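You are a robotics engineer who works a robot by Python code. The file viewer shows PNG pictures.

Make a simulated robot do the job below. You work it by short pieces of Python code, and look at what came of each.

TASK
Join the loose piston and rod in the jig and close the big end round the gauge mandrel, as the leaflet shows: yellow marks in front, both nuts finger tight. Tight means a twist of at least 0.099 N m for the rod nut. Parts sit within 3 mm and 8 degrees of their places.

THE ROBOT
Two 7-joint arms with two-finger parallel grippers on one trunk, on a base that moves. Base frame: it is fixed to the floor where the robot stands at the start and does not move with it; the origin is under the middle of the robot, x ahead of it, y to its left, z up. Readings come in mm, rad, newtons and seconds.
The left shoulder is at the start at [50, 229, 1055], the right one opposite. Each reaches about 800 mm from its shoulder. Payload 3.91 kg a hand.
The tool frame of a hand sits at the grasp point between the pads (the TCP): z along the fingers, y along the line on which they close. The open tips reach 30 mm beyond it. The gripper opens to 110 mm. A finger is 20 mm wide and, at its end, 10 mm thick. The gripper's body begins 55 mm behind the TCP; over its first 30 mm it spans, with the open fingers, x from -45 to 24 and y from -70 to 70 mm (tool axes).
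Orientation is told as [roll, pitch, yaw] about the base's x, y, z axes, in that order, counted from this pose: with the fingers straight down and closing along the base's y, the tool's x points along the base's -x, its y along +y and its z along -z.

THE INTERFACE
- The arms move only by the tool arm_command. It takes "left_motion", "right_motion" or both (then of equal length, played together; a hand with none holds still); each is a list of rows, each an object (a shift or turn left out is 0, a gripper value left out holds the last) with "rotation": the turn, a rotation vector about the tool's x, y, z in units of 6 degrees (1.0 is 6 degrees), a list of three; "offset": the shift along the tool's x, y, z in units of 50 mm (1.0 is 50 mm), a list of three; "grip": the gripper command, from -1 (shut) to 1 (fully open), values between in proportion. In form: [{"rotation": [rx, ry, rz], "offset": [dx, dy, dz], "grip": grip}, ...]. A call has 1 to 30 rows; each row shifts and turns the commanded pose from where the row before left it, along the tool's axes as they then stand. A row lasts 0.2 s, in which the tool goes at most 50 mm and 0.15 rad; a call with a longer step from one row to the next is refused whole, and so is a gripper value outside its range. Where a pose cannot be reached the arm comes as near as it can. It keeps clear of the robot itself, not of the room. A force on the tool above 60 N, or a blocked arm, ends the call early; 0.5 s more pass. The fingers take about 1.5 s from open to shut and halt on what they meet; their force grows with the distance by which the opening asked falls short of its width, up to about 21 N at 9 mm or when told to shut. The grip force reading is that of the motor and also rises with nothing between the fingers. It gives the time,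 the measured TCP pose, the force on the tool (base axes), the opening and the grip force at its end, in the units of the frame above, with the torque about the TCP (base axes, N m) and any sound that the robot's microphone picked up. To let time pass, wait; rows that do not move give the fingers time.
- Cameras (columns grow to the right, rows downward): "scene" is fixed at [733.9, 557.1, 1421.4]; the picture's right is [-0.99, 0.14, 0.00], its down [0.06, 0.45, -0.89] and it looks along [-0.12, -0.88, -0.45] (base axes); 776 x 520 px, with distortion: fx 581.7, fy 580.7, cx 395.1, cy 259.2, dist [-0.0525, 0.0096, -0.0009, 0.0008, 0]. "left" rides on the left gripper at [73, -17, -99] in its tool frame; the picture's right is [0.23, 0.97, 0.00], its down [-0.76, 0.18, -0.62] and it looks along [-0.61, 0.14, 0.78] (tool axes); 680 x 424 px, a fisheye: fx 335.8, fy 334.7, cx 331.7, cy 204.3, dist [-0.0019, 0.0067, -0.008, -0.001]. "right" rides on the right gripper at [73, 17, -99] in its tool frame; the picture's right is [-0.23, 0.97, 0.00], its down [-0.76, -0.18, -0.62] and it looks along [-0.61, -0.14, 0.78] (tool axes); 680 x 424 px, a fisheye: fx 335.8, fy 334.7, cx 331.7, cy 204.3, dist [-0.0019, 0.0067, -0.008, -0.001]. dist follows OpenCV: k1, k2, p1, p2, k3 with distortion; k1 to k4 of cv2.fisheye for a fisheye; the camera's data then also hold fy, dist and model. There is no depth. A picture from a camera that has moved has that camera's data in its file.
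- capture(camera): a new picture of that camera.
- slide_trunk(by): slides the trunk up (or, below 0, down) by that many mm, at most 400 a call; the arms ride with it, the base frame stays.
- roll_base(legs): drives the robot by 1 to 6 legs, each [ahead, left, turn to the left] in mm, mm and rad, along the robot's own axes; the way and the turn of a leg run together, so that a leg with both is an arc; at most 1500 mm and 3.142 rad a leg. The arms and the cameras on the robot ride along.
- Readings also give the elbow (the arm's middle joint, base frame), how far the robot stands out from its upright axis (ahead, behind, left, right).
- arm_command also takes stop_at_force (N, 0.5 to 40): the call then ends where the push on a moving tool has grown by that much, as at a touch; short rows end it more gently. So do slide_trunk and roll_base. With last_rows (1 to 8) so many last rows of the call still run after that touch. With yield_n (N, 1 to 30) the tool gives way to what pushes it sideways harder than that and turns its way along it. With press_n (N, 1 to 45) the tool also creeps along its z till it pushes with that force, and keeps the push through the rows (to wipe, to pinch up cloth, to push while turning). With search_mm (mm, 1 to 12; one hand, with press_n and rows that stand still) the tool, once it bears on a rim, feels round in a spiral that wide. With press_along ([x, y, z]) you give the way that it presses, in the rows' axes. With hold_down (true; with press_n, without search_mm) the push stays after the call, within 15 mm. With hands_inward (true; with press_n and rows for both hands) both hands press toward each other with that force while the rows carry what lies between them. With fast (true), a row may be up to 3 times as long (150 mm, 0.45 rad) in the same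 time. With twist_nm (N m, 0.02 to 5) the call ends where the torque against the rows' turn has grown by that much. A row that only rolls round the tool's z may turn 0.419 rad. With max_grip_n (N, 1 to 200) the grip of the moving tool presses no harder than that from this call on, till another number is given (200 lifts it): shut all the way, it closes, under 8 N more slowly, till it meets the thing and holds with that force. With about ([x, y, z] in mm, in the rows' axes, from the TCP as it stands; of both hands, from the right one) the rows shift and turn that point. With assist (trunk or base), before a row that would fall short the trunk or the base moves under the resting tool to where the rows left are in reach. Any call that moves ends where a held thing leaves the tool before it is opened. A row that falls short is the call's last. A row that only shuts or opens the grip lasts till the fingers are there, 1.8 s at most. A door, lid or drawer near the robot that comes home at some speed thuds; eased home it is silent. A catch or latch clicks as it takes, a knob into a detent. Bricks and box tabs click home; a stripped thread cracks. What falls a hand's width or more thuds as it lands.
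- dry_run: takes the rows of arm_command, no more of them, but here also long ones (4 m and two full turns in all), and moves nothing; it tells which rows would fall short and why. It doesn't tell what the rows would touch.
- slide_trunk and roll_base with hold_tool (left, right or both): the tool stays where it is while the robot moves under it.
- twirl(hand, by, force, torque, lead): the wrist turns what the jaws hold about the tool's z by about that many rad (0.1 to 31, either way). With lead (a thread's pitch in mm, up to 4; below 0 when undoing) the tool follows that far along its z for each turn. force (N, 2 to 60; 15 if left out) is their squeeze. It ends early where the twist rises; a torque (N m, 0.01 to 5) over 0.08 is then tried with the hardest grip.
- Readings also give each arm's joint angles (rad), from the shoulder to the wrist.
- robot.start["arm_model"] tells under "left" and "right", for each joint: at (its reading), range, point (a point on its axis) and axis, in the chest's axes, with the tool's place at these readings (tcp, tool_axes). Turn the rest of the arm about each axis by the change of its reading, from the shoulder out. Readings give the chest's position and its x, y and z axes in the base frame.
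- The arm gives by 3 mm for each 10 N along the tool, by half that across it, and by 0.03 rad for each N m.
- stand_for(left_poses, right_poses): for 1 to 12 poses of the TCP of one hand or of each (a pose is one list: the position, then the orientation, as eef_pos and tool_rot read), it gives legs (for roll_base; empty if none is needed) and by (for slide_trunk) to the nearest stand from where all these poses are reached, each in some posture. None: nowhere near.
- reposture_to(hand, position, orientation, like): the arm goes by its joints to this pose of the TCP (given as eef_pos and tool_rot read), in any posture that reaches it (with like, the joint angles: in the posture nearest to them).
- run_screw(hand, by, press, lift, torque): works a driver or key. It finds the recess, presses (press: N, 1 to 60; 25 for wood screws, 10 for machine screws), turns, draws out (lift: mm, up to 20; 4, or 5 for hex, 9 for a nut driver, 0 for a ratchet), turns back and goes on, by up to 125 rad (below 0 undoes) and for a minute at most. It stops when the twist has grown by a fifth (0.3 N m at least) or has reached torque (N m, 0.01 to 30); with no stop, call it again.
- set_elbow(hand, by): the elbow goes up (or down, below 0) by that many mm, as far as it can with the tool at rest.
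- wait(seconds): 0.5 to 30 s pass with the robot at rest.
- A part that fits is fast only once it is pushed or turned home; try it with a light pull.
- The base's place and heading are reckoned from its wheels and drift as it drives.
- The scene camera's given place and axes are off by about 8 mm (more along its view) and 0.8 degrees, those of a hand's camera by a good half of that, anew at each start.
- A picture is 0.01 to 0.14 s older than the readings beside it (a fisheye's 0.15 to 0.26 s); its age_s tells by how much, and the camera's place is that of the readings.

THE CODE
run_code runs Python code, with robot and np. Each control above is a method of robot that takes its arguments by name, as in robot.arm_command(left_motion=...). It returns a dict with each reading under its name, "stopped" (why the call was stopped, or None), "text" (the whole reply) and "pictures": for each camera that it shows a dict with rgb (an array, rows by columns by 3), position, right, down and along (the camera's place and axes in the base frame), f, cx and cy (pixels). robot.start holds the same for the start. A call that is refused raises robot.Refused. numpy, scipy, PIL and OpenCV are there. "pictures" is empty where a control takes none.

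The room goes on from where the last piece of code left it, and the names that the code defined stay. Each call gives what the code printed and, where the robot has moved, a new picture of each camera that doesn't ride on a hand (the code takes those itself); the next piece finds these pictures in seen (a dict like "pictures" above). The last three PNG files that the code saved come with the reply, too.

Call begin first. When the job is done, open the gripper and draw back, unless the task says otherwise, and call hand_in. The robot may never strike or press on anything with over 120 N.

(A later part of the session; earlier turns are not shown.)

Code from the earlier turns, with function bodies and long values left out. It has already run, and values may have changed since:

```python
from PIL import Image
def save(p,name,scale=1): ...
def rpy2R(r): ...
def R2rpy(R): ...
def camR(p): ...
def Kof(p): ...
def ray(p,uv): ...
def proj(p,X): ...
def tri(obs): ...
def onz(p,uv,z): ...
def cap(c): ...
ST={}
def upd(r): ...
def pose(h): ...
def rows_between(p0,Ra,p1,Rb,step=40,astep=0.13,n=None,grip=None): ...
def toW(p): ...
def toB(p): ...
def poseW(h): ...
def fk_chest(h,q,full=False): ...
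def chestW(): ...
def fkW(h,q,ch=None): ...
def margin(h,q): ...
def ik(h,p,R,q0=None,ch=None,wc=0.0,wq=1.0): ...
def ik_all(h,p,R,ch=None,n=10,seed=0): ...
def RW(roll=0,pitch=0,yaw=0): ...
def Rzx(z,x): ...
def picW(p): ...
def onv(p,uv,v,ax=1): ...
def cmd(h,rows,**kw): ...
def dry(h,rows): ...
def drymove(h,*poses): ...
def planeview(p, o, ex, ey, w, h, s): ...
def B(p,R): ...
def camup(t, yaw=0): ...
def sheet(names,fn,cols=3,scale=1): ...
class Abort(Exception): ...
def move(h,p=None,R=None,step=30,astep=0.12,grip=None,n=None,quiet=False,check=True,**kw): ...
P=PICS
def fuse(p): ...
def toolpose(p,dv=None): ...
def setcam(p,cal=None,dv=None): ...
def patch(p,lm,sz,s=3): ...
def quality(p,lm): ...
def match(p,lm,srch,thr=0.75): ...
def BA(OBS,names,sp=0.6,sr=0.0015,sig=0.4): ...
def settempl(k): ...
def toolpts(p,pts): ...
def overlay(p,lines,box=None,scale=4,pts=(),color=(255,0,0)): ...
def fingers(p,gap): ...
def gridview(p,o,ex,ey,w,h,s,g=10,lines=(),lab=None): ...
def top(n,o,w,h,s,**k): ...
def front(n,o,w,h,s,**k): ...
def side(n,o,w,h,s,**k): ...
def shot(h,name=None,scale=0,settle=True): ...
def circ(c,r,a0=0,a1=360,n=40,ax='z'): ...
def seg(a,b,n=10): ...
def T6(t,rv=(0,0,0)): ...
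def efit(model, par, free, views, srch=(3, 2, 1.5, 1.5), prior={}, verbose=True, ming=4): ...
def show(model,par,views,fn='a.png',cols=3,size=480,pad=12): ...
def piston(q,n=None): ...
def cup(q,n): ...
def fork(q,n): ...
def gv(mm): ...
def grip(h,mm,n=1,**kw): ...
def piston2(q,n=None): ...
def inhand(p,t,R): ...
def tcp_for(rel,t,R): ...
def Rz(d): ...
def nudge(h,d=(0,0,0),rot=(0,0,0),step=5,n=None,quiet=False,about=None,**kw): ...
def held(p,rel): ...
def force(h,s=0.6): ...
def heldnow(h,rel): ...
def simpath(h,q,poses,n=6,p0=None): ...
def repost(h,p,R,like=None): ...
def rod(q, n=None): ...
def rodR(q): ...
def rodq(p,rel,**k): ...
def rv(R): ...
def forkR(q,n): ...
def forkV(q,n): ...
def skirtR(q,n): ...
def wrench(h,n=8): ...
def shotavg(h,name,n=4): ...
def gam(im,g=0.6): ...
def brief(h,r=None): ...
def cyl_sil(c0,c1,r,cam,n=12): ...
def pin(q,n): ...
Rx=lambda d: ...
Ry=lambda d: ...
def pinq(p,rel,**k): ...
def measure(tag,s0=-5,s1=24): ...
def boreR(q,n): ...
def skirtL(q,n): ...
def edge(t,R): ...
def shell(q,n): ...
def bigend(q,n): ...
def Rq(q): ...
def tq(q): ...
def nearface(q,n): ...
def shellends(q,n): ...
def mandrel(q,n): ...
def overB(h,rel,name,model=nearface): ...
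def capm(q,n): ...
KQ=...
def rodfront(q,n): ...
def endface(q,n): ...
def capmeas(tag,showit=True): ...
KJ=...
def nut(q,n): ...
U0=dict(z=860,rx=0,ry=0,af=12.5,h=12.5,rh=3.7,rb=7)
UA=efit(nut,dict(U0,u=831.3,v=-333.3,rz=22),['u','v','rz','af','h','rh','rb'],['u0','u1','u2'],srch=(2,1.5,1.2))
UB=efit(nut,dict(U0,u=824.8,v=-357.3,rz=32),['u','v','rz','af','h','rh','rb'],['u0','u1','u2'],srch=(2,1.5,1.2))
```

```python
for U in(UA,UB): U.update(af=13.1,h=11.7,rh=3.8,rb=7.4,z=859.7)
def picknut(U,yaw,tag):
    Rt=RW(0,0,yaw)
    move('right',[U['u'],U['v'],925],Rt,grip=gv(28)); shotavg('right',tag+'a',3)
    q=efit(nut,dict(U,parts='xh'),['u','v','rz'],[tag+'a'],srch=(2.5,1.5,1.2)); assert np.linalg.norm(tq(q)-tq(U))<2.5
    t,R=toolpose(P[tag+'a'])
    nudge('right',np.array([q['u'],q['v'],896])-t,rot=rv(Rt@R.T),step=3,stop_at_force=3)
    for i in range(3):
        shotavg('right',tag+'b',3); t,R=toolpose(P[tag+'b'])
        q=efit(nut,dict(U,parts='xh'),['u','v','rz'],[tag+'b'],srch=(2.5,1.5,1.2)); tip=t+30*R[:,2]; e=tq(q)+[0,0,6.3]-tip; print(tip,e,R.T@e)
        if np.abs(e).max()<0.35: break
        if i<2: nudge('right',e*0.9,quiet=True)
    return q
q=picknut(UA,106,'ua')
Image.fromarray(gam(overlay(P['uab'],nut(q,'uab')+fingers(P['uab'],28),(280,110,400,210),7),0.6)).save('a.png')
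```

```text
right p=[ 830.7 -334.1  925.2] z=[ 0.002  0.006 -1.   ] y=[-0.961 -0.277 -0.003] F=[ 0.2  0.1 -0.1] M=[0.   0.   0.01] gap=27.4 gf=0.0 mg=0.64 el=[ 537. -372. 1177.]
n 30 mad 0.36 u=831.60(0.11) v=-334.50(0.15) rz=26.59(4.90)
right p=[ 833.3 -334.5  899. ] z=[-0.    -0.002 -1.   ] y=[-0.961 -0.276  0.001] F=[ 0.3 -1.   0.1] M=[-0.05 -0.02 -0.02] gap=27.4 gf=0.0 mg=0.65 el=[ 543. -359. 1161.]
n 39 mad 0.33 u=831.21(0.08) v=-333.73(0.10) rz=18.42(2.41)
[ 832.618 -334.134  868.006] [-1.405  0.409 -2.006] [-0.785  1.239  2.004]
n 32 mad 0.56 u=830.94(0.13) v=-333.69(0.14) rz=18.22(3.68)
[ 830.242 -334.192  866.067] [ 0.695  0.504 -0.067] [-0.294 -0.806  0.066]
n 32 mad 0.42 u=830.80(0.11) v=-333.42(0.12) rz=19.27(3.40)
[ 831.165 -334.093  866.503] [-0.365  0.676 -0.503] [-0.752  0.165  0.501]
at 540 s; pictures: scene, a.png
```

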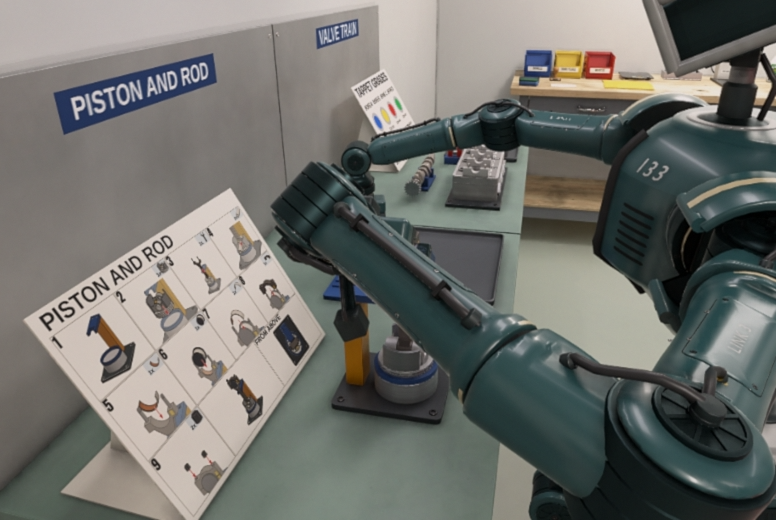

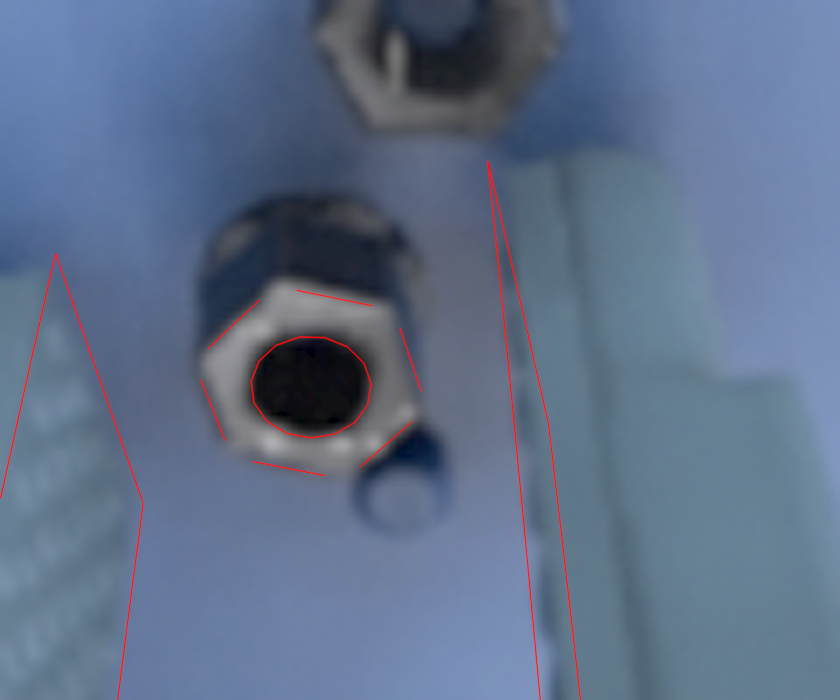

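```python
nudge('right',[-0.3,0.6,-0.3],grip=gv(19),quiet=True); grip('right',19)
grip('right',0,max_grip_n=200); print(force('right'))
shotavg('right','uac',3); t,R=toolpose(P['uac'])
q=efit(nut,dict(UA,parts='h'),['u','v'],['uac'],srch=(2.5,1.5,1.2)); print(R.T@(tq(q)-t))
nudge('right',[0,0,40],step=5)
shotavg('right','uad',3)
sheet([gam(overlay(P[n],[],(280,110,400,210),6),0.6) for n in('uac','uad')],'a.png',2)
move('right',[740,-230,1080],RW(0,0,90))
move('right',[650,-80,1160],RW(0,0,90))
```

```text
right p=[ 831.9 -331.7  897.1] z=[-0.    -0.002 -1.   ] y=[-0.961 -0.276  0.001] F=[-0.4  0.2  0. ] M=[-0.01 -0.   -0.02] gap=18.7 gf=0.1 mg=0.65 el=[ 541. -360. 1158.]
right p=[ 831.9 -331.8  897.1] z=[-0.    -0.002 -1.   ] y=[-0.961 -0.276  0.001] F=[-0.5  0.  -0.3] M=[-0.01  0.01 -0.02] gap=12.4 gf=21.2 mg=0.65 el=[ 541. -360. 1158.]
[0.199 0.376 0.03 ]
n 14 mad 0.4 u=832.05(0.15) v=-332.98(0.15)
[ 0.887 -0.153 36.402]
right p=[ 831.7 -331.7  936. ] z=[-0.    -0.002 -1.   ] y=[-0.961 -0.276  0.001] F=[ 0.2 -0.2  0.2] M=[-0.02 -0.01 -0.01] gap=12.3 gf=21.3 mg=0.64 el=[ 535. -369. 1183.]
right p=[ 740.2 -232.3 1080.3] z=[ 0.002  0.005 -1.   ] y=[-1.     0.001 -0.002] F=[-0.1 -0.  -0.5] M=[ 0.02  0.01 -0.02] gap=12.3 gf=21.1 mg=0.44 el=[ 495. -406. 1265.]
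right p=[ 650.8  -79.4 1160.4] z=[-0.002 -0.003 -1.   ] y=[-1.     0.001  0.002] F=[0.7 0.3 0.4] M=[-0.    0.03 -0.01] gap=12.3 gf=20.9 mg=0.39 el=[ 512. -343. 1323.]
at 549 s; pictures: scene, a.png
```

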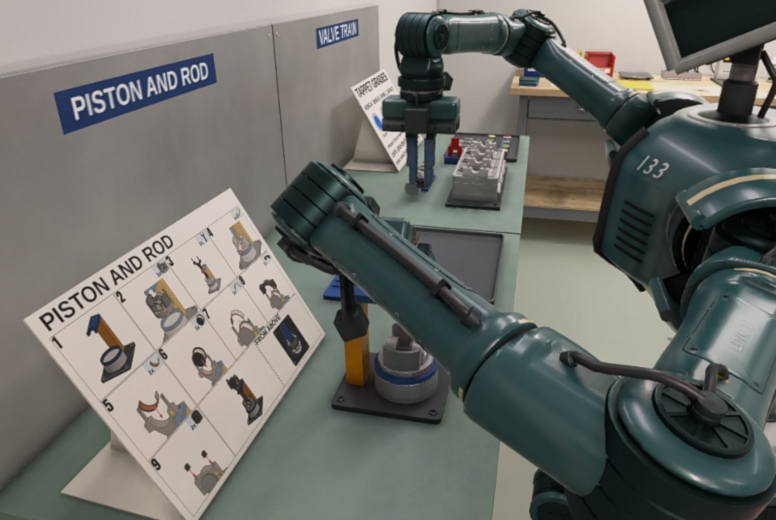

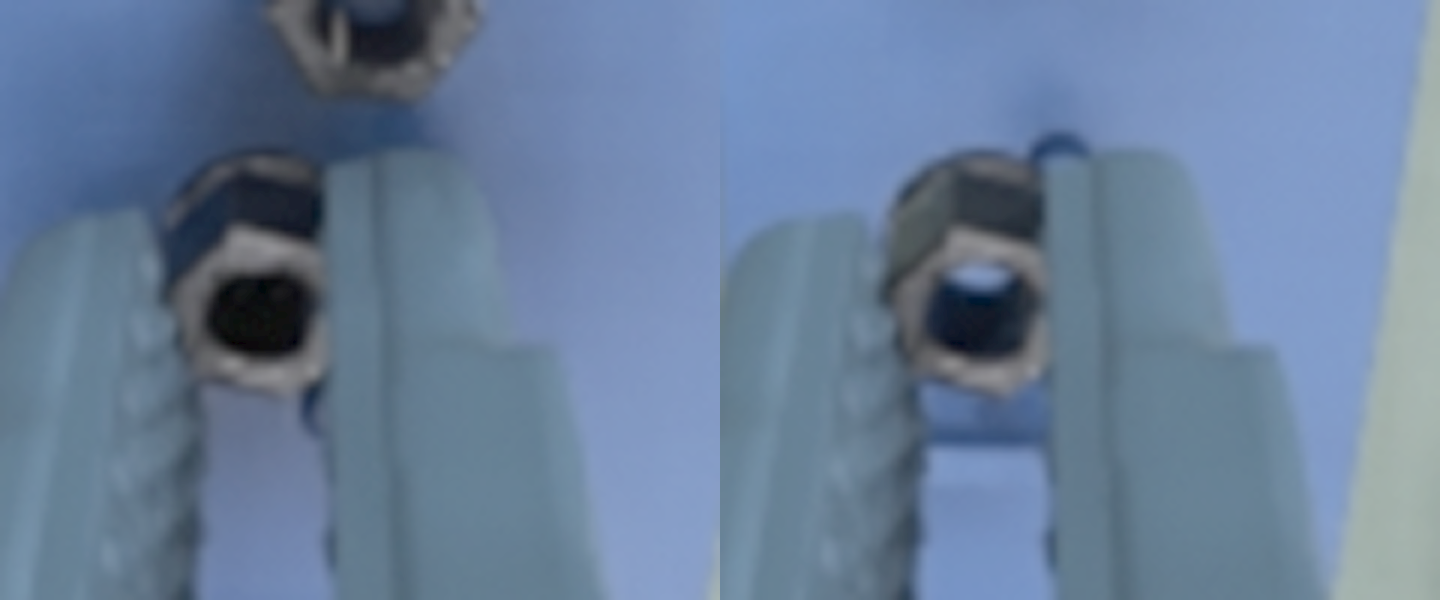

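```python
relU=(np.array([0.8,0,36.4]),None)
def nutpos(t,R): return t+R@relU[0]
SL=np.array([639.2,118.4,1105.0]); SR=np.array([638.3,50.4,1105.3])
Ru=RW(0,0,180)
move('right',[645,20,1165],RW(0,0,150))
move('right',SL+[0,0,20]-Ru@relU[0],Ru,step=15)
shotavg('right','v0',3); shotavg('left','v0l',3)
uv=proj(P['v0l'],SL+[0,0,10])
sheet([gam(overlay(P['v0'],[circ(SL,3.9),circ(SR,3.9)],(250,60,520,240),3),0.6),gam(side('v0l',SL+[0,0,12],50,50,11,g=5),0.6)],'a.png',2)
```

```text
right p=[ 643.6   22.  1163.9] z=[ 0.002 -0.003 -1.   ] y=[-0.5   -0.866  0.002] F=[-0.2 -0.3  0. ] M=[-0.02  0.03  0.  ] gap=12.3 gf=21.6 mg=0.33 el=[ 549. -262. 1311.]
right p=[ 638.5  117.5 1161.8] z=[-0.004  0.008 -1.   ] y=[ 0.003 -1.    -0.008] F=[-0.7  0.3 -0.4] M=[-0.05  0.01  0.  ] gap=12.3 gf=21.0 mg=0.30 el=[ 557. -169. 1302.]
at 554 s; pictures: scene, a.png
```

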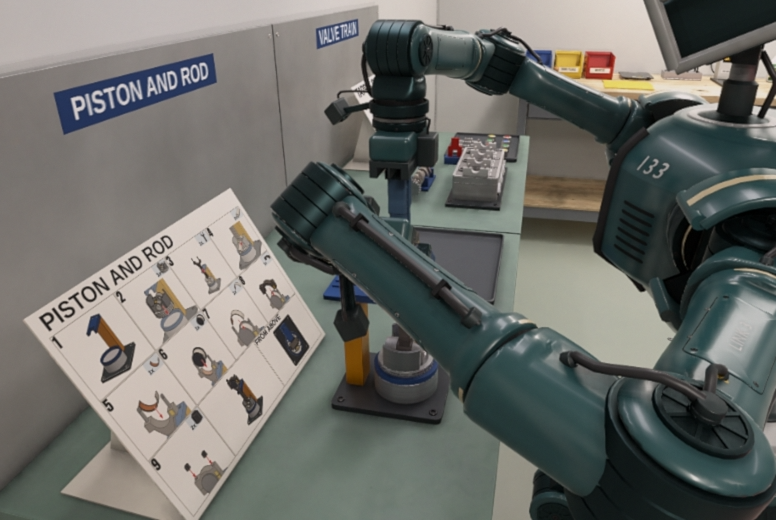

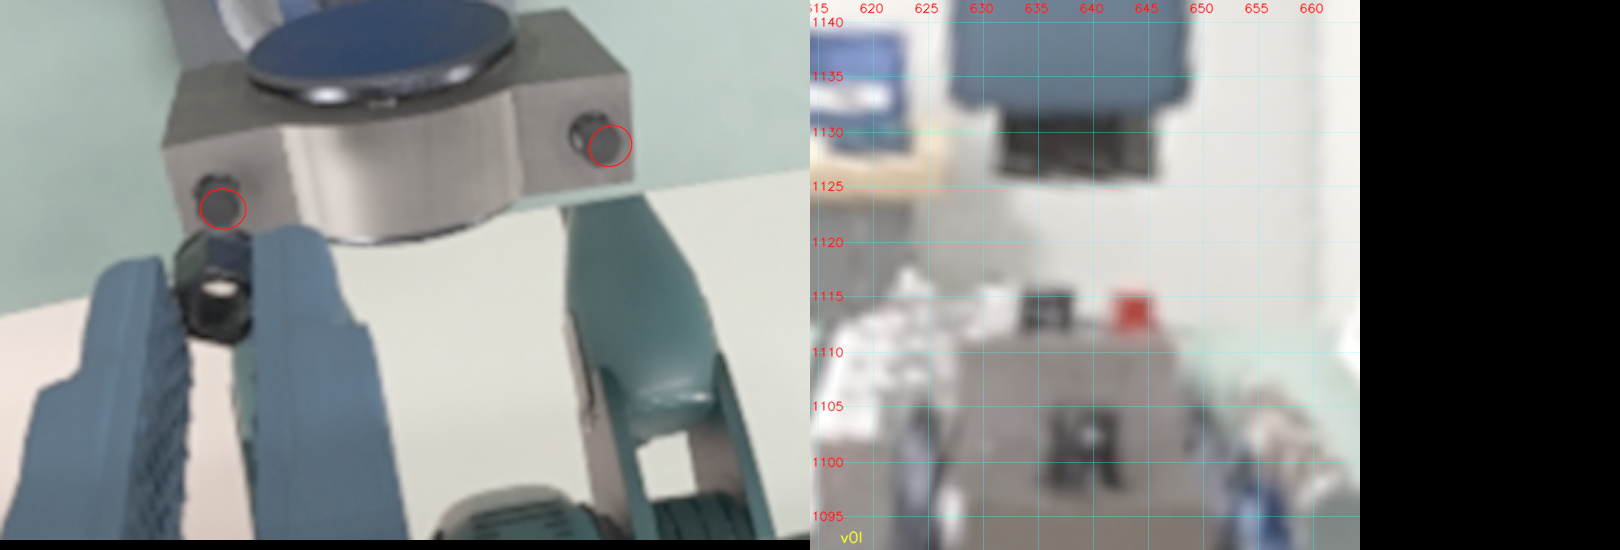

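```python
def vcyl(q,n):
    return cyl_sil(np.array([q['u'],q['v'],q['z']+q['a']]),np.array([q['u'],q['v'],q['z']+q['b']]),q['r'],P[n]['position'],8)+([seg([q['u']-4,q['v']+q['dy'],q['z']],[q['u']+4,q['v']+q['dy'],q['z']],8)] if q.get('bot') else [])
def studtop(q,n):
    c=P[n]['position']; a=np.degrees(np.arctan2(c[1]-q['v'],c[0]-q['u']))
    return [circ(tq(q),3.5,a+110,a+250,10)]+cyl_sil(tq(q)+[0,0,-6],tq(q)+[0,0,-1],3.8,c,6)
def capT(q,n):
    T=lambda X:np.array(X,float)@Rq(q).T+tq(q); H=25.7; L=[]; sx=np.sign(P[n]['position'][0]-q['u'])
    for s in(1,-1):
        L.append(seg([sx*11,s*23,H],[sx*11,s*40.5,H],8)); L.append(seg([sx*10,s*42,H],[0,s*42,H],6))
        L.append(seg([sx*11,s*42,5],[sx*11,s*42,H-2],8))
    return [T(l) for l in L]
def nutmeas(tag,S,other,own=True,showit=True):
    a=shotavg('right',tag,3); shotavg('left',tag+'l',3); t,R=toolpose(a); n=nutpos(t,R)
    ns=efit(vcyl,dict(u=n[0],v=n[1],z=n[2],a=1.2,b=5,r=7.3,bot=1,dy=0),['u','z','r'],[tag+'l'],srch=(3,2,1.5),verbose=False)
    ss=efit(vcyl,dict(u=S[0],v=S[1],z=S[2],a=-6,b=-1.5,r=3.6),['u','r'],[tag+'l'],srch=(2,1.5),verbose=False)
    ko=efit(capT,KJ2,['u','v','rz'],[tag],srch=(3,2,1.5),verbose=False)
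    so=efit(studtop,dict(u=other[0],v=other[1],z=other[2]),['u','v'],[tag],srch=(3,2,1.5),verbose=False)
    sg=np.sign(S[1]-other[1]); Sk=tq(ko)+Rq(ko)@[0,sg*34,33]
    print('nut kin',n,'| left: nut',tq(ns),round(ns['r'],2),'stud u',round(ss['u'],2),round(ss['r'],2),'du',round(ss['u']-ns['u'],2))
    print('  right: cap->stud err',Sk-n,'rz',round(ko['rz'],2),'| other stud->v err',round(so['v']+sg*68.04-n[1],2))
    if own:
        sw=efit(studtop,dict(u=S[0],v=S[1],z=S[2]),['u','v'],[tag],srch=(3,2,1.5),verbose=False); print('  own stud err',tq(sw)-n)
    if showit: sheet([gam(overlay(P[tag],capT(ko,tag)+studtop(so,tag),(130,60,550,240),2.4),0.6),gam(side(tag+'l',S+[0,0,6],40,40,11,g=5,lines=vcyl(ns,tag+'l')+vcyl(ss,tag+'l')),0.6)],'a.png',2) if 0 else Image.fromarray(np.hstack([gam(overlay(P[tag],capT(ko,tag)+studtop(so,tag),(130,60,550,240),2.5),0.6),gam(side(tag+'l',S+[0,0,6],45,45,10,g=5,lines=vcyl(ns,tag+'l')+vcyl(ss,tag+'l')),0.6)])).save('a.png')
    return np.array([ss['u']-ns['u'],0.5*(Sk[1]-n[1]+so['v']+sg*68.04-n[1]),S[2]-ns['z']])
KJ2=dict(KQ,u=638.8,v=84.8,z=1072,rz=-0.7,rx=-0.4,ry=0)
e=nutmeas('v1',SL,SR); print(e)
t,R=toolpose(P['v1'])
Ru=Rx(-0.4)@RW(0,0,180)
nudge('right',e+[0,0,2.5],rot=rv(Ru@R.T),about=nutpos(t,R),step=3,stop_at_force=3)
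e=nutmeas('v2',SL,SR,own=False); print(e)
```

```text
nut kin [ 638.138  118.421 1124.439] | left: nut [ 638.655  118.421 1125.42 ] 7.24 stud u 639.12 3.14 du 0.47
  right: cap->stud err [  0.607   1.384 -19.677] rz -0.9 | other stud->v err 1.58
  own stud err [  1.288   1.013 -19.439]
[  0.468   1.482 -20.42 ]
right p=[ 638.5  118.4 1143. ] z=[-0.001 -0.01  -1.   ] y=[ 0.004 -1.     0.01 ] F=[-1.   0.7  0.7] M=[ 0.04 -0.   -0.01] gap=12.3 gf=20.9 mg=0.32 el=[ 564. -166. 1295.]
nut kin [ 638.989  118.61  1107.176] | left: nut [ 639.56   118.61  1106.857] 7.54 stud u 639.07 3.11 du -0.49
  right: cap->stud err [-0.196  0.284 -2.414] rz -0.91 | other stud->v err 0.37
[-0.49   0.328 -1.857]
at 558 s; pictures: scene, a.png
```

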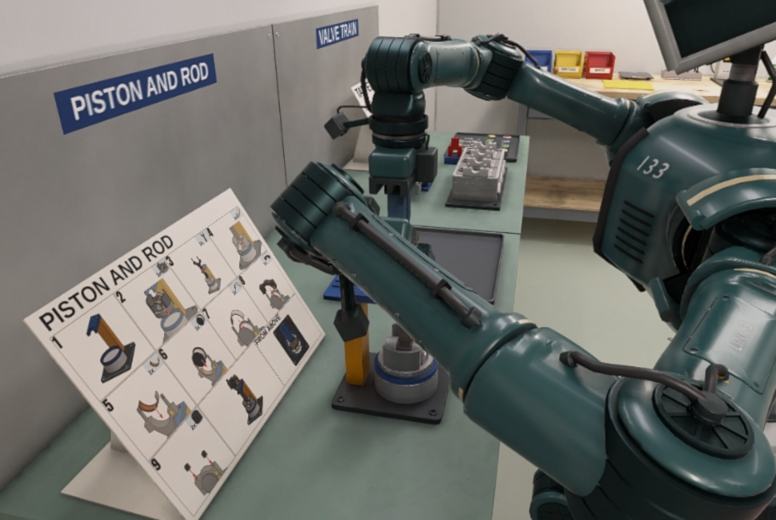

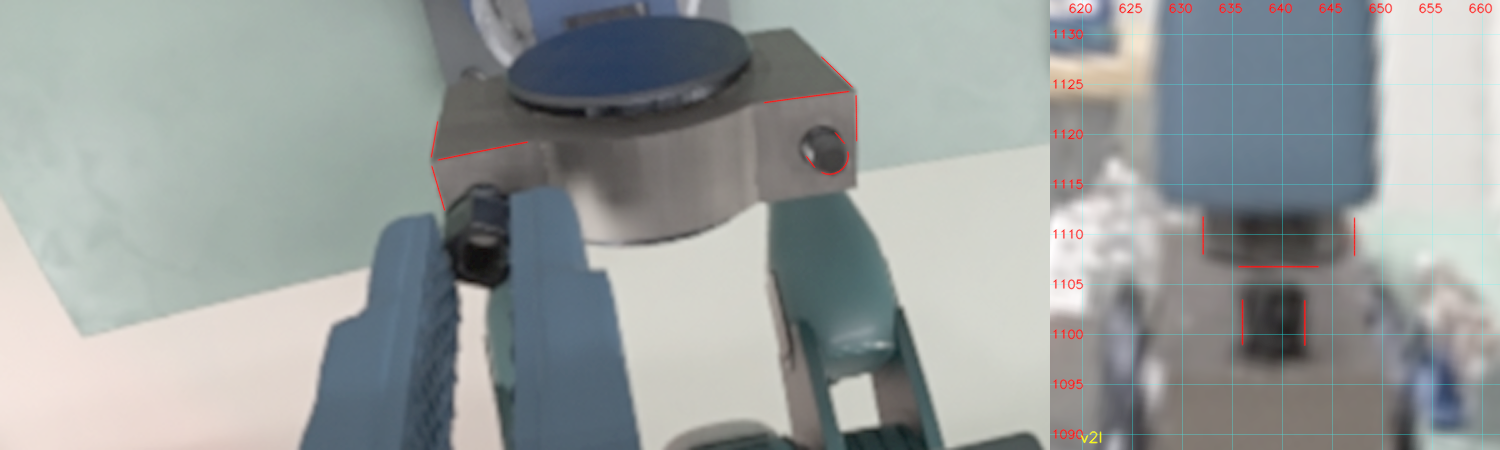

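```python
nudge('right',[-0.35,0.2,0],quiet=True)
r=nudge('right',[0,0,-7],step=0.5,stop_at_force=3); print(force('right'))
e=nutmeas('v3',SL,SR,own=False); print(e)
print(np.round(ST['right_joint angles'],2),[v for k,v in r.items() if 'allow a turn' in k])
```

```text
right p=[ 637.7  119.5 1139.9] z=[-0.001 -0.01  -1.   ] y=[ 0.004 -1.     0.01 ] F=[0.2 0.1 0.2] M=[-0.01  0.01 -0.01] gap=12.3 gf=21.5 mg=0.33 el=[ 562. -167. 1292.] STOPPED: stopped in row 13 (right hand): the force on the tool changed by as much as
[ 0.157 -0.186  0.37 ]
nut kin [ 638.798  118.344 1102.977] | left: nut [ 639.003  118.344 1101.59 ] 7.19 stud u 638.93 3.3 du -0.07
  right: cap->stud err [0.168 0.001 1.784] rz -1.18 | other stud->v err -0.03
[-0.072 -0.017  3.41 ]
[ 1.96 -0.05 -1.56  1.3   1.94 -1.68 -1.78] [[5.236, -1.222]]
at 563 s; pictures: scene, a.png
```

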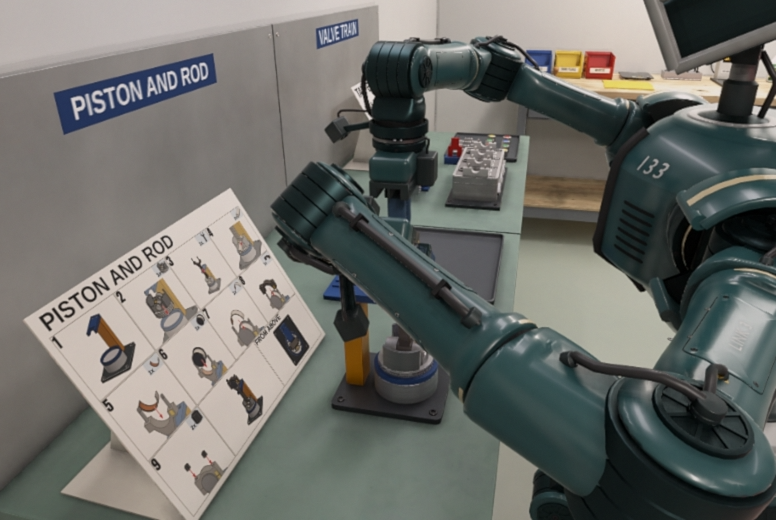

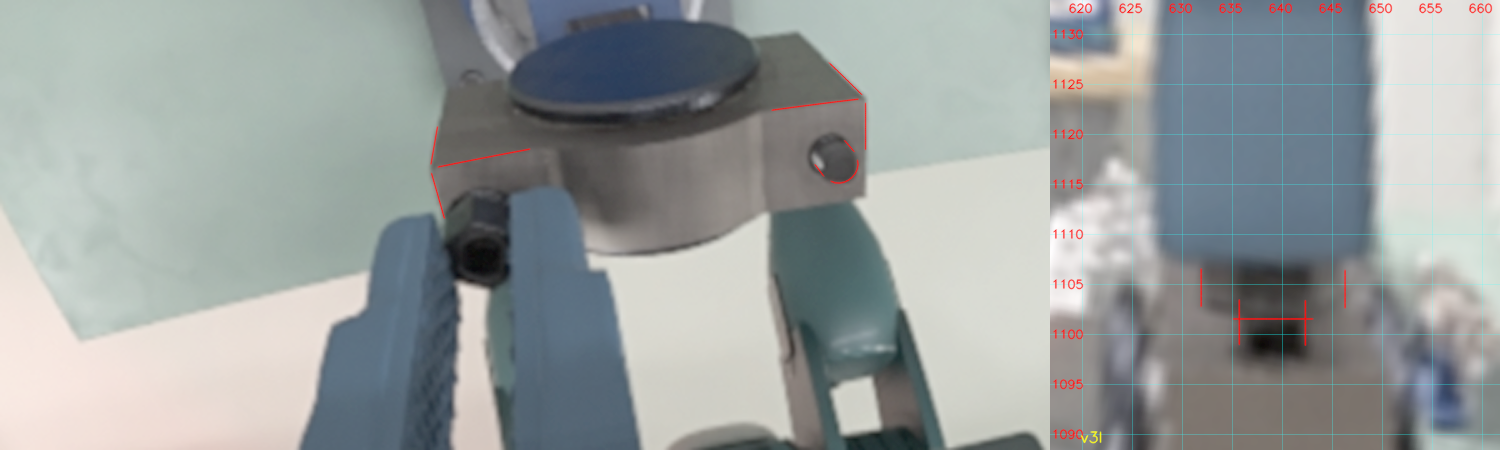

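```python
nudge('left',[0,30,5],step=10,quiet=True)
def spin(ang,n=30,**kw):
    rows=[{'rotation':[0,0,ang/n/np.radians(6)]}]*n
    r=cmd('right',rows,**kw); brief('right',r); return r
r=spin(4.4,press_n=3,twist_nm=0.07,about=[0.9,0,36.4])
F,M=wrench('right',3); print(F,M,nutpos(*poseW('right')),np.round(ST['right_joint angles'],2))
shotavg('left','v4l',3); shotavg('right','v4',2)
Image.fromarray(np.hstack([gam(overlay(P['v4'],[],(200,60,480,240),2.5),0.6),gam(side('v4l',SL+[0,0,6],45,45,10,g=5),0.6)])).save('a.png')
```

```text
right p=[ 639.3  119.2 1138.8] z=[-0.    -0.013 -1.   ] y=[ 0.952  0.305 -0.004] F=[-0.7 -0.1  3.1] M=[-0.02 -0.02 -0.01] gap=12.3 gf=21.5 mg=0.32 el=[ 528. -157. 1350.]
[-0.199  0.017  2.893] [ 0.015 -0.012  0.   ] [ 639.001  119.536 1102.393] [ 2.19 -0.08 -1.88  1.29  2.26 -1.47  2.5 ]
at 573 s; pictures: scene, a.png
```

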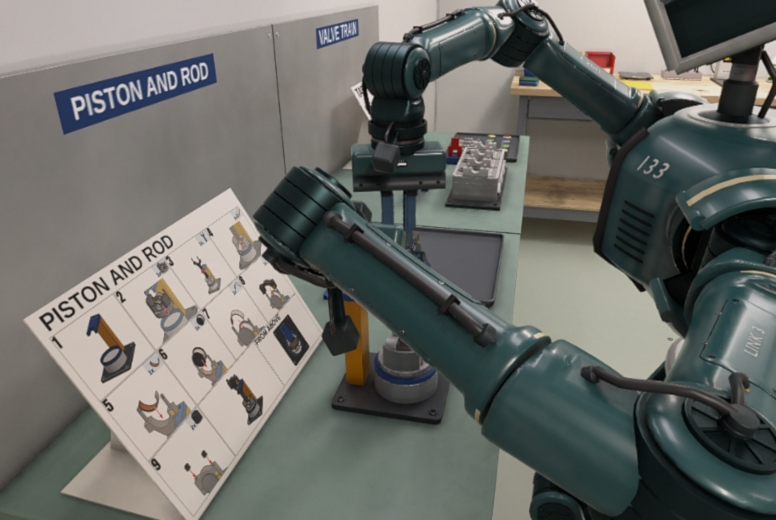

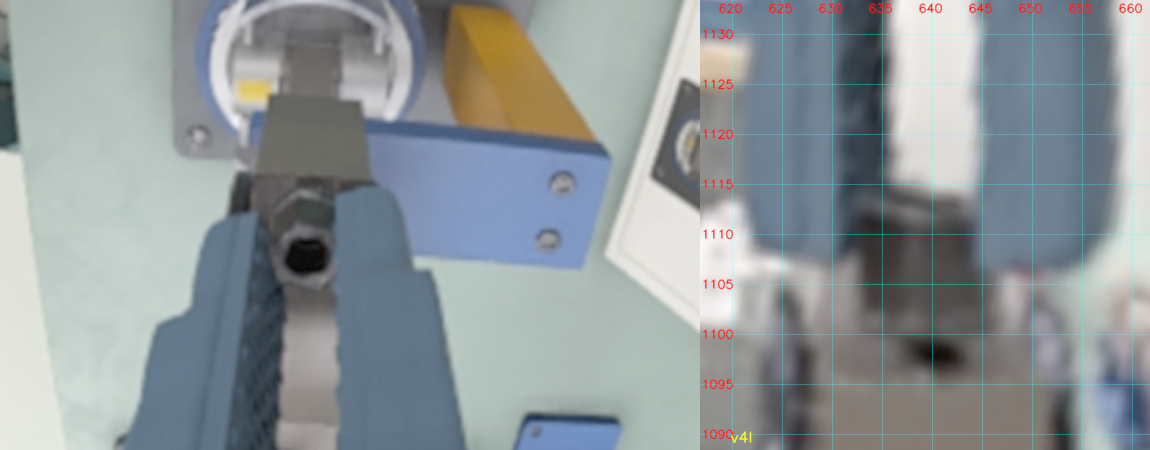

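```python
for i in range(4):
    nudge('right',[0,0,0.6],quiet=True); F=force('right'); print(F,nutpos(*poseW('right')))
    if F[2]<-2.2: break
nudge('right',[0,0,F[2]*0.3 if F[2]<-1 else -1.5],quiet=True); print(force('right'))
```

```text
[0.212 0.006 0.4  ] [ 638.966  119.63  1102.393]
[-0.163 -0.191 -2.55 ] [ 639.001  119.536 1102.393]
[ 0.203  0.142 -0.43 ]
at 576 s; pictures: scene
```

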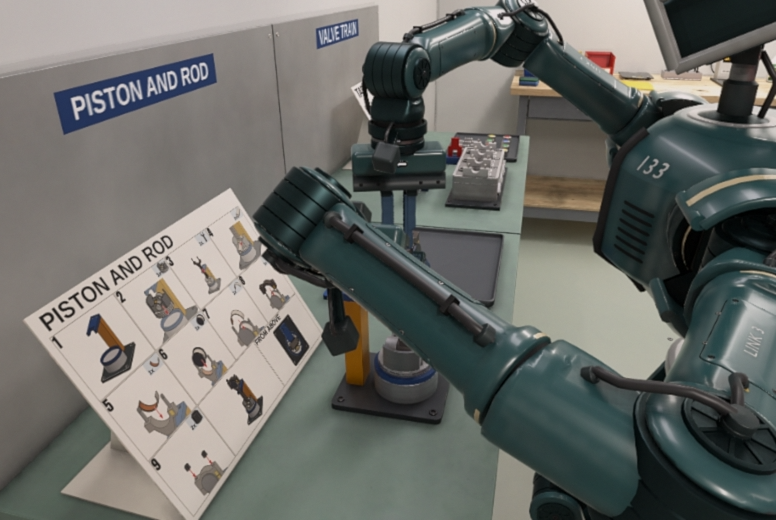

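```python
def nutin(tag):
    shotavg('right',tag,2); t,R=toolpose(P[tag]); n=t+R@[0,0,relU[0][2]]
    q=efit(nut,dict(UA,u=n[0],v=n[1],z=n[2],rz=np.degrees(np.arctan2(R[1,1],R[0,1])),parts='xh'),['u','v','rz'],[tag],srch=(2.5,1.5,1.2),verbose=False)
    da=(q['rz']-np.degrees(np.arctan2(R[1,1],R[0,1]))+30)%60-30
    return q,R.T@(tq(q)-n),da
grip('right',20.5)
cmd('right',[{'offset':[0.9/50,0,-0.4/50]}]); relU=(np.array([0,0,36.8]),None)
r=spin(-4.19,n=14)
q,e,da=nutin('v5'); print(e,da,nutpos(*poseW('right')))
shotavg('left','v5l',3)
Image.fromarray(np.hstack([gam(overlay(P['v5'],nut(q,'v5'),(280,110,400,200),5),0.6),gam(side('v5l',SL+[0,0,6],45,45,10,g=5),0.6)])).save('a.png')
```

```text
right p=[ 639.3  119.3 1138.8] z=[-0.    -0.013 -1.   ] y=[ 0.952  0.305 -0.004] F=[ 0.6 -0.3 -0.2] M=[-0.02  0.03  0.03] gap=20.4 gf=0.1 mg=0.32 el=[ 528. -157. 1350.]
right p=[ 639.9  120.3 1139.3] z=[ 0.002 -0.012 -1.   ] y=[-0.208 -0.978  0.011] F=[-0.3 -0.8  0.6] M=[ 0.02  0.05 -0.02] gap=20.4 gf=0.0 mg=0.24 el=[ 568. -166. 1269.]
[-1.318 -0.705 -0.014] -0.1562664755877421 [ 641.036  120.067 1100.503]
at 581 s; pictures: scene, a.png
```

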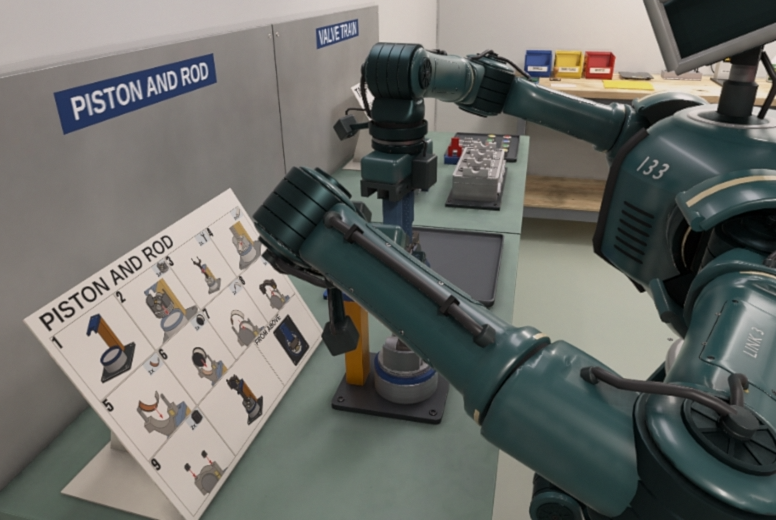

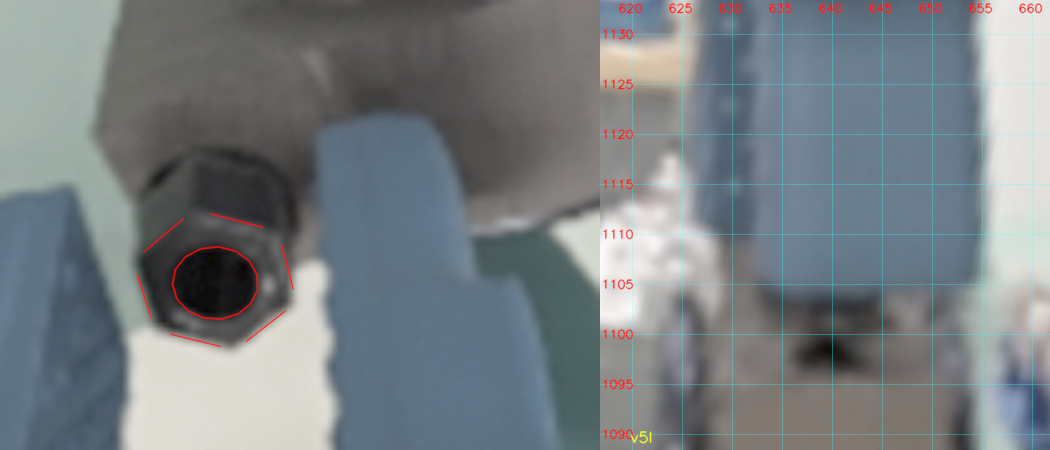

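```python
def nutin(tag,zb,S,rz=None):
    shotavg('right',tag,2); t,R=toolpose(P[tag]); ay=np.degrees(np.arctan2(R[1,1],R[0,1]))
    best=None
    q=efit(nut,dict(UA,u=S[0],v=S[1],z=zb,rz=ay if rz is None else rz,parts='xh'),['u','v','rz'],[tag],srch=(3,2,1.5,1.2),verbose=False)
    return q,t+30*R[:,2],(q['rz']-ay+30)%60-30
def centre(tag,zb,S,h=6.8,tol=0.45,n=3,turn=True):
    for i in range(n):
        q,tip,da=nutin(tag,zb,S); e=tq(q)+[0,0,h]-tip; print('  nut',tq(q).round(1),'e',e.round(2),'da',round(da,1))
        if np.abs(e).max()<tol and (abs(da)<5 or not turn): break
        if np.abs(e).max()>4: raise Abort('nut fit')
        nudge('right',e*0.85,rot=(0,0,da if abs(da)>=5 and turn else 0),quiet=True,n=None)
    return q
def stroke(ang=4.19,press=2.5,tw=0.06):
    grip('right',0); F=force('right'); print('  F',F)
    r=spin(ang,n=max(4,int(np.ceil(ang/0.15))),press_n=press,twist_nm=tw)
    F,M=wrench('right',2); t,R=poseW('right'); print('  after',F,M,'tip z',(t+30*R[:,2])[2].round(1)); return r
zb=1102.0
q=centre('v6',zb,SL)
r=stroke()
shotavg('left','v6l',3)
Image.fromarray(np.hstack([gam(overlay(P['v6'],nut(q,'v6'),(280,110,400,200),5),0.6),gam(side('v6l',SL+[0,0,6],45,45,10,g=5),0.6)])).save('a.png')
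```

```text
nut [ 640.  120. 1102.] e [-0.16  0.38  1.63] da 0.3
  nut [ 639.4  118.5 1102. ] e [0.12 0.22 0.16] da -0.8
right p=[ 639.6  118.6 1138.5] z=[ 0.004 -0.011 -1.   ] y=[-0.21  -0.978  0.01 ] F=[0.1 0.1 0.2] M=[0.01 0.   0.02] gap=12.3 gf=20.9 mg=0.24 el=[ 569. -167. 1271.]
  F [0.128 0.113 0.27 ]
right p=[ 639.5  120.5 1138.4] z=[ 0.002 -0.008 -1.   ] y=[ 0.951  0.31  -0.001] F=[-0.3  1.2  2.2] M=[ 0.02 -0.06  0.01] gap=12.3 gf=20.8 mg=0.35 el=[ 552. -165. 1306.]
  after [0.075 0.307 2.265] [ 0.016  0.001 -0.005] tip z 1108.4
at 592 s; pictures: scene, a.png
```

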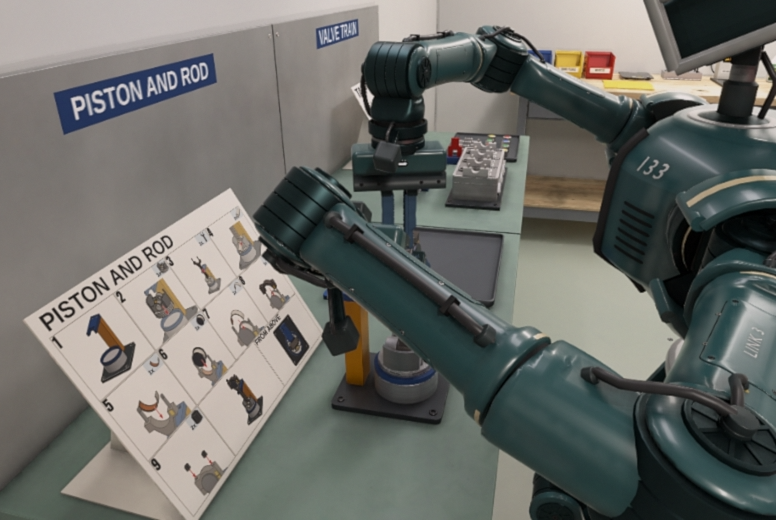

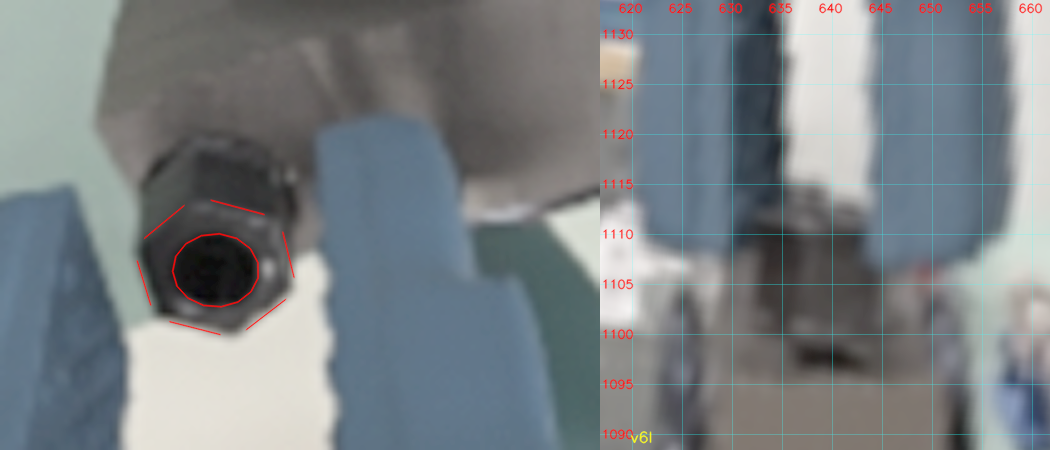

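```python
def back(ang=4.19):
    F=force('right'); nudge('right',[0,0,0.3*F[2]],quiet=True)
    cmd('right',[{'grip':gv(20.5)}]); cmd('right',[{'rotation':[0,0,-ang/12/np.radians(6)]}]*12)
ims=[]
zb-=0.83
for k in range(3):
    back(); q=centre('v7',zb,SL); r=stroke()
    shotavg('left','v7l',3); ims.append(gam(side('v7l',SL+[0,0,2],40,36,10,g=5),0.6))
    if r['stopped']: break
    zb-=0.83
sheet(ims,'a.png',3); print(zb)
```

```text
nut [ 638.7  119.6 1101.2] e [-0.12  0.32  0.12] da -1.1
right p=[ 639.7  120.2 1138.4] z=[ 0.002 -0.013 -1.   ] y=[-0.205 -0.979  0.012] F=[ 0.3 -0.2  0.3] M=[-0.03 -0.02 -0.02] gap=12.2 gf=21.1 mg=0.19 el=[ 571. -161. 1256.]
  F [-0.161  0.281  0.33 ]
right p=[ 638.8  120.9 1137.2] z=[-0.001 -0.01  -1.   ] y=[ 0.951  0.308 -0.004] F=[-0.1  1.3  3.2] M=[ 0.01 -0.03  0.03] gap=12.1 gf=20.5 mg=0.30 el=[ 565. -167. 1284.]
  after [0.187 0.66  2.7  ] [-0.004  0.009  0.01 ] tip z 1107.1
  nut [ 638.7  120.  1100.3] e [-0.41  0.21  0.61] da -1.8
  nut [ 638.6  120.  1100.3] e [-0.59  0.37  0.61] da -0.5
  nut [ 639.6  117.8 1100.3] e [ 1.82 -2.81 -0.9 ] da 10.6
right p=[ 639.2  118.2 1137.9] z=[ 0.006 -0.011 -1.   ] y=[-0.016 -1.     0.011] F=[0.  0.5 0.3] M=[-0.01  0.01 -0.01] gap=12.3 gf=20.9 mg=0.22 el=[ 571. -166. 1259.]
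  F [0.235 0.786 0.39 ]
right p=[ 638.6  119.3 1135.8] z=[ 0.006 -0.006 -1.   ] y=[0.874 0.485 0.002] F=[-0.1  2.7  2.9] M=[ 0.07 -0.03  0.  ] gap=12.3 gf=20.7 mg=0.34 el=[ 563. -168. 1291.]
  after [-0.368  2.728  2.635] [ 0.08  -0.012  0.005] tip z 1105.8
  nut [ 639.6  118.8 1099.5] e [-0.8   1.46  0.7 ] da -1.8
  nut [ 639.6  118.7 1099.5] e [0.3  0.75 0.46] da -1.9
  nut [ 639.1  119.4 1099.5] e [ 0.38 -0.06 -0.64] da -1.5
right p=[ 639.8  119.3 1135.6] z=[ 0.003 -0.01  -1.   ] y=[-0.014 -1.     0.01 ] F=[ 0.  -0.6  0.8] M=[-0.02  0.02  0.01] gap=12.4 gf=20.8 mg=0.21 el=[ 571. -163. 1255.]
  F [ 0.024 -0.119  0.32 ]
right p=[ 639.2  119.6 1136.1] z=[ 0.002 -0.012 -1.   ] y=[ 0.874  0.485 -0.004] F=[0.4 0.1 3.4] M=[0.05 0.03 0.  ] gap=12.3 gf=21.2 mg=0.31 el=[ 564. -167. 1281.]
  after [0.09  0.548 2.345] [ 0.034 -0.019 -0.02 ] tip z 1106.0
1098.6800000000003
at 638 s; pictures: scene, a.png
```

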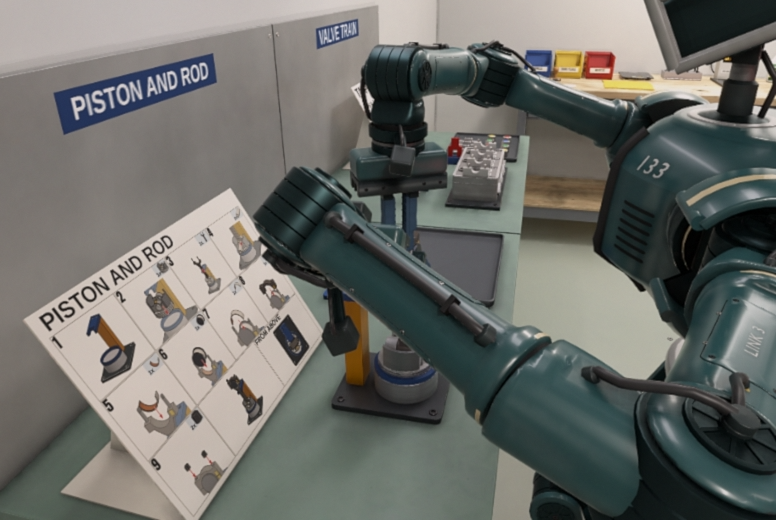

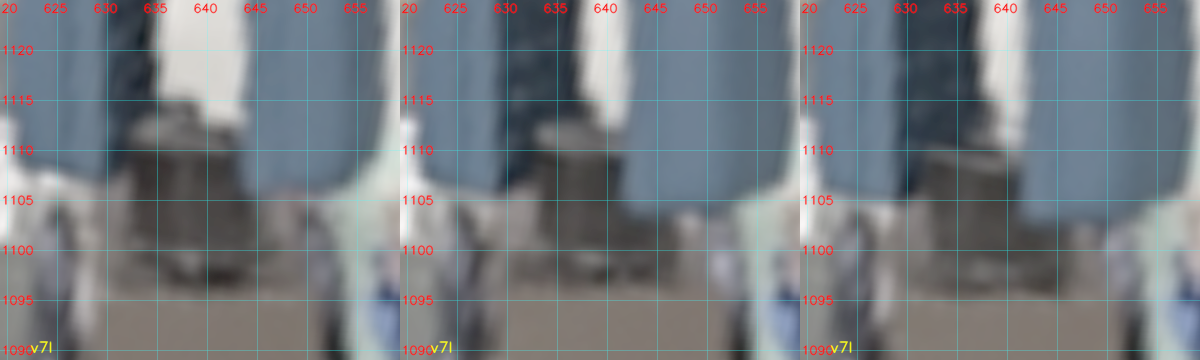

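```python
def nutin(tag,zb,S,rz=None):
    shotavg('right',tag,3); t,R=toolpose(P[tag]); ay=np.degrees(np.arctan2(R[1,1],R[0,1])); tip=t+30*R[:,2]
    qs=[efit(nut,dict(UA,u=s[0],v=s[1],z=zb,rz=ay if rz is None else rz,parts='xh'),['u','v','rz'],[tag],srch=(2.5,1.5,1.2),verbose=False) for s in(tip,S,0.5*(tip+S))]
    q=dict(qs[0],**{k:np.median([x[k] for x in qs]) for k in('u','v','rz')})
    return q,tip,(q['rz']-ay+30)%60-30
SL=np.array([639.1,119.3,1105.])
ims=[]
for k in range(3):
    back(); q=centre('v7',zb,SL,h=7.0,tol=0.55); r=stroke()
    shotavg('left','v7l',3); ims.append(gam(side('v7l',SL+[0,0,2],40,36,10,g=5),0.6))
    if r['stopped']: print(r['stopped']); break
    zb=max(zb-0.83,1097.8)
sheet(ims,'a.png',3); print(zb,np.round(ST['right_joint angles'],2))
```

```text
nut [ 639.4  119.1 1098.7] e [-0.39  0.28  0.68] da -0.6
  nut [ 638.8  119.5 1098.7] e [-0.46  0.33 -0.28] da -0.9
right p=[ 639.3  120.3 1136. ] z=[ 0.001 -0.012 -1.   ] y=[-0.011 -1.     0.012] F=[-0.6  1.   0.3] M=[ 0.    0.   -0.01] gap=12.3 gf=20.9 mg=0.22 el=[ 572. -164. 1262.]
  F [0.097 0.251 0.21 ]
right p=[ 639.8  120.7 1136.8] z=[ 0.002 -0.009 -1.   ] y=[ 0.725  0.689 -0.005] F=[ 0.7 -0.3  0.2] M=[ 0.02  0.04 -0.05] gap=12.2 gf=21.2 mg=0.32 el=[ 562. -167. 1286.] STOPPED: stopped in row 28 (right hand): the torque grew by the amount asked; the co
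  after [-0.129  0.17   0.2  ] [-0.006  0.03  -0.015] tip z 1106.8
stopped in row 28 (right hand): the torque grew by the amount asked; the commanded pose is now the measured one
1098.6800000000003 [ 1.93 -0.04 -1.54  1.3   1.92 -1.69  2.19]
at 652 s; pictures: scene, a.png
```

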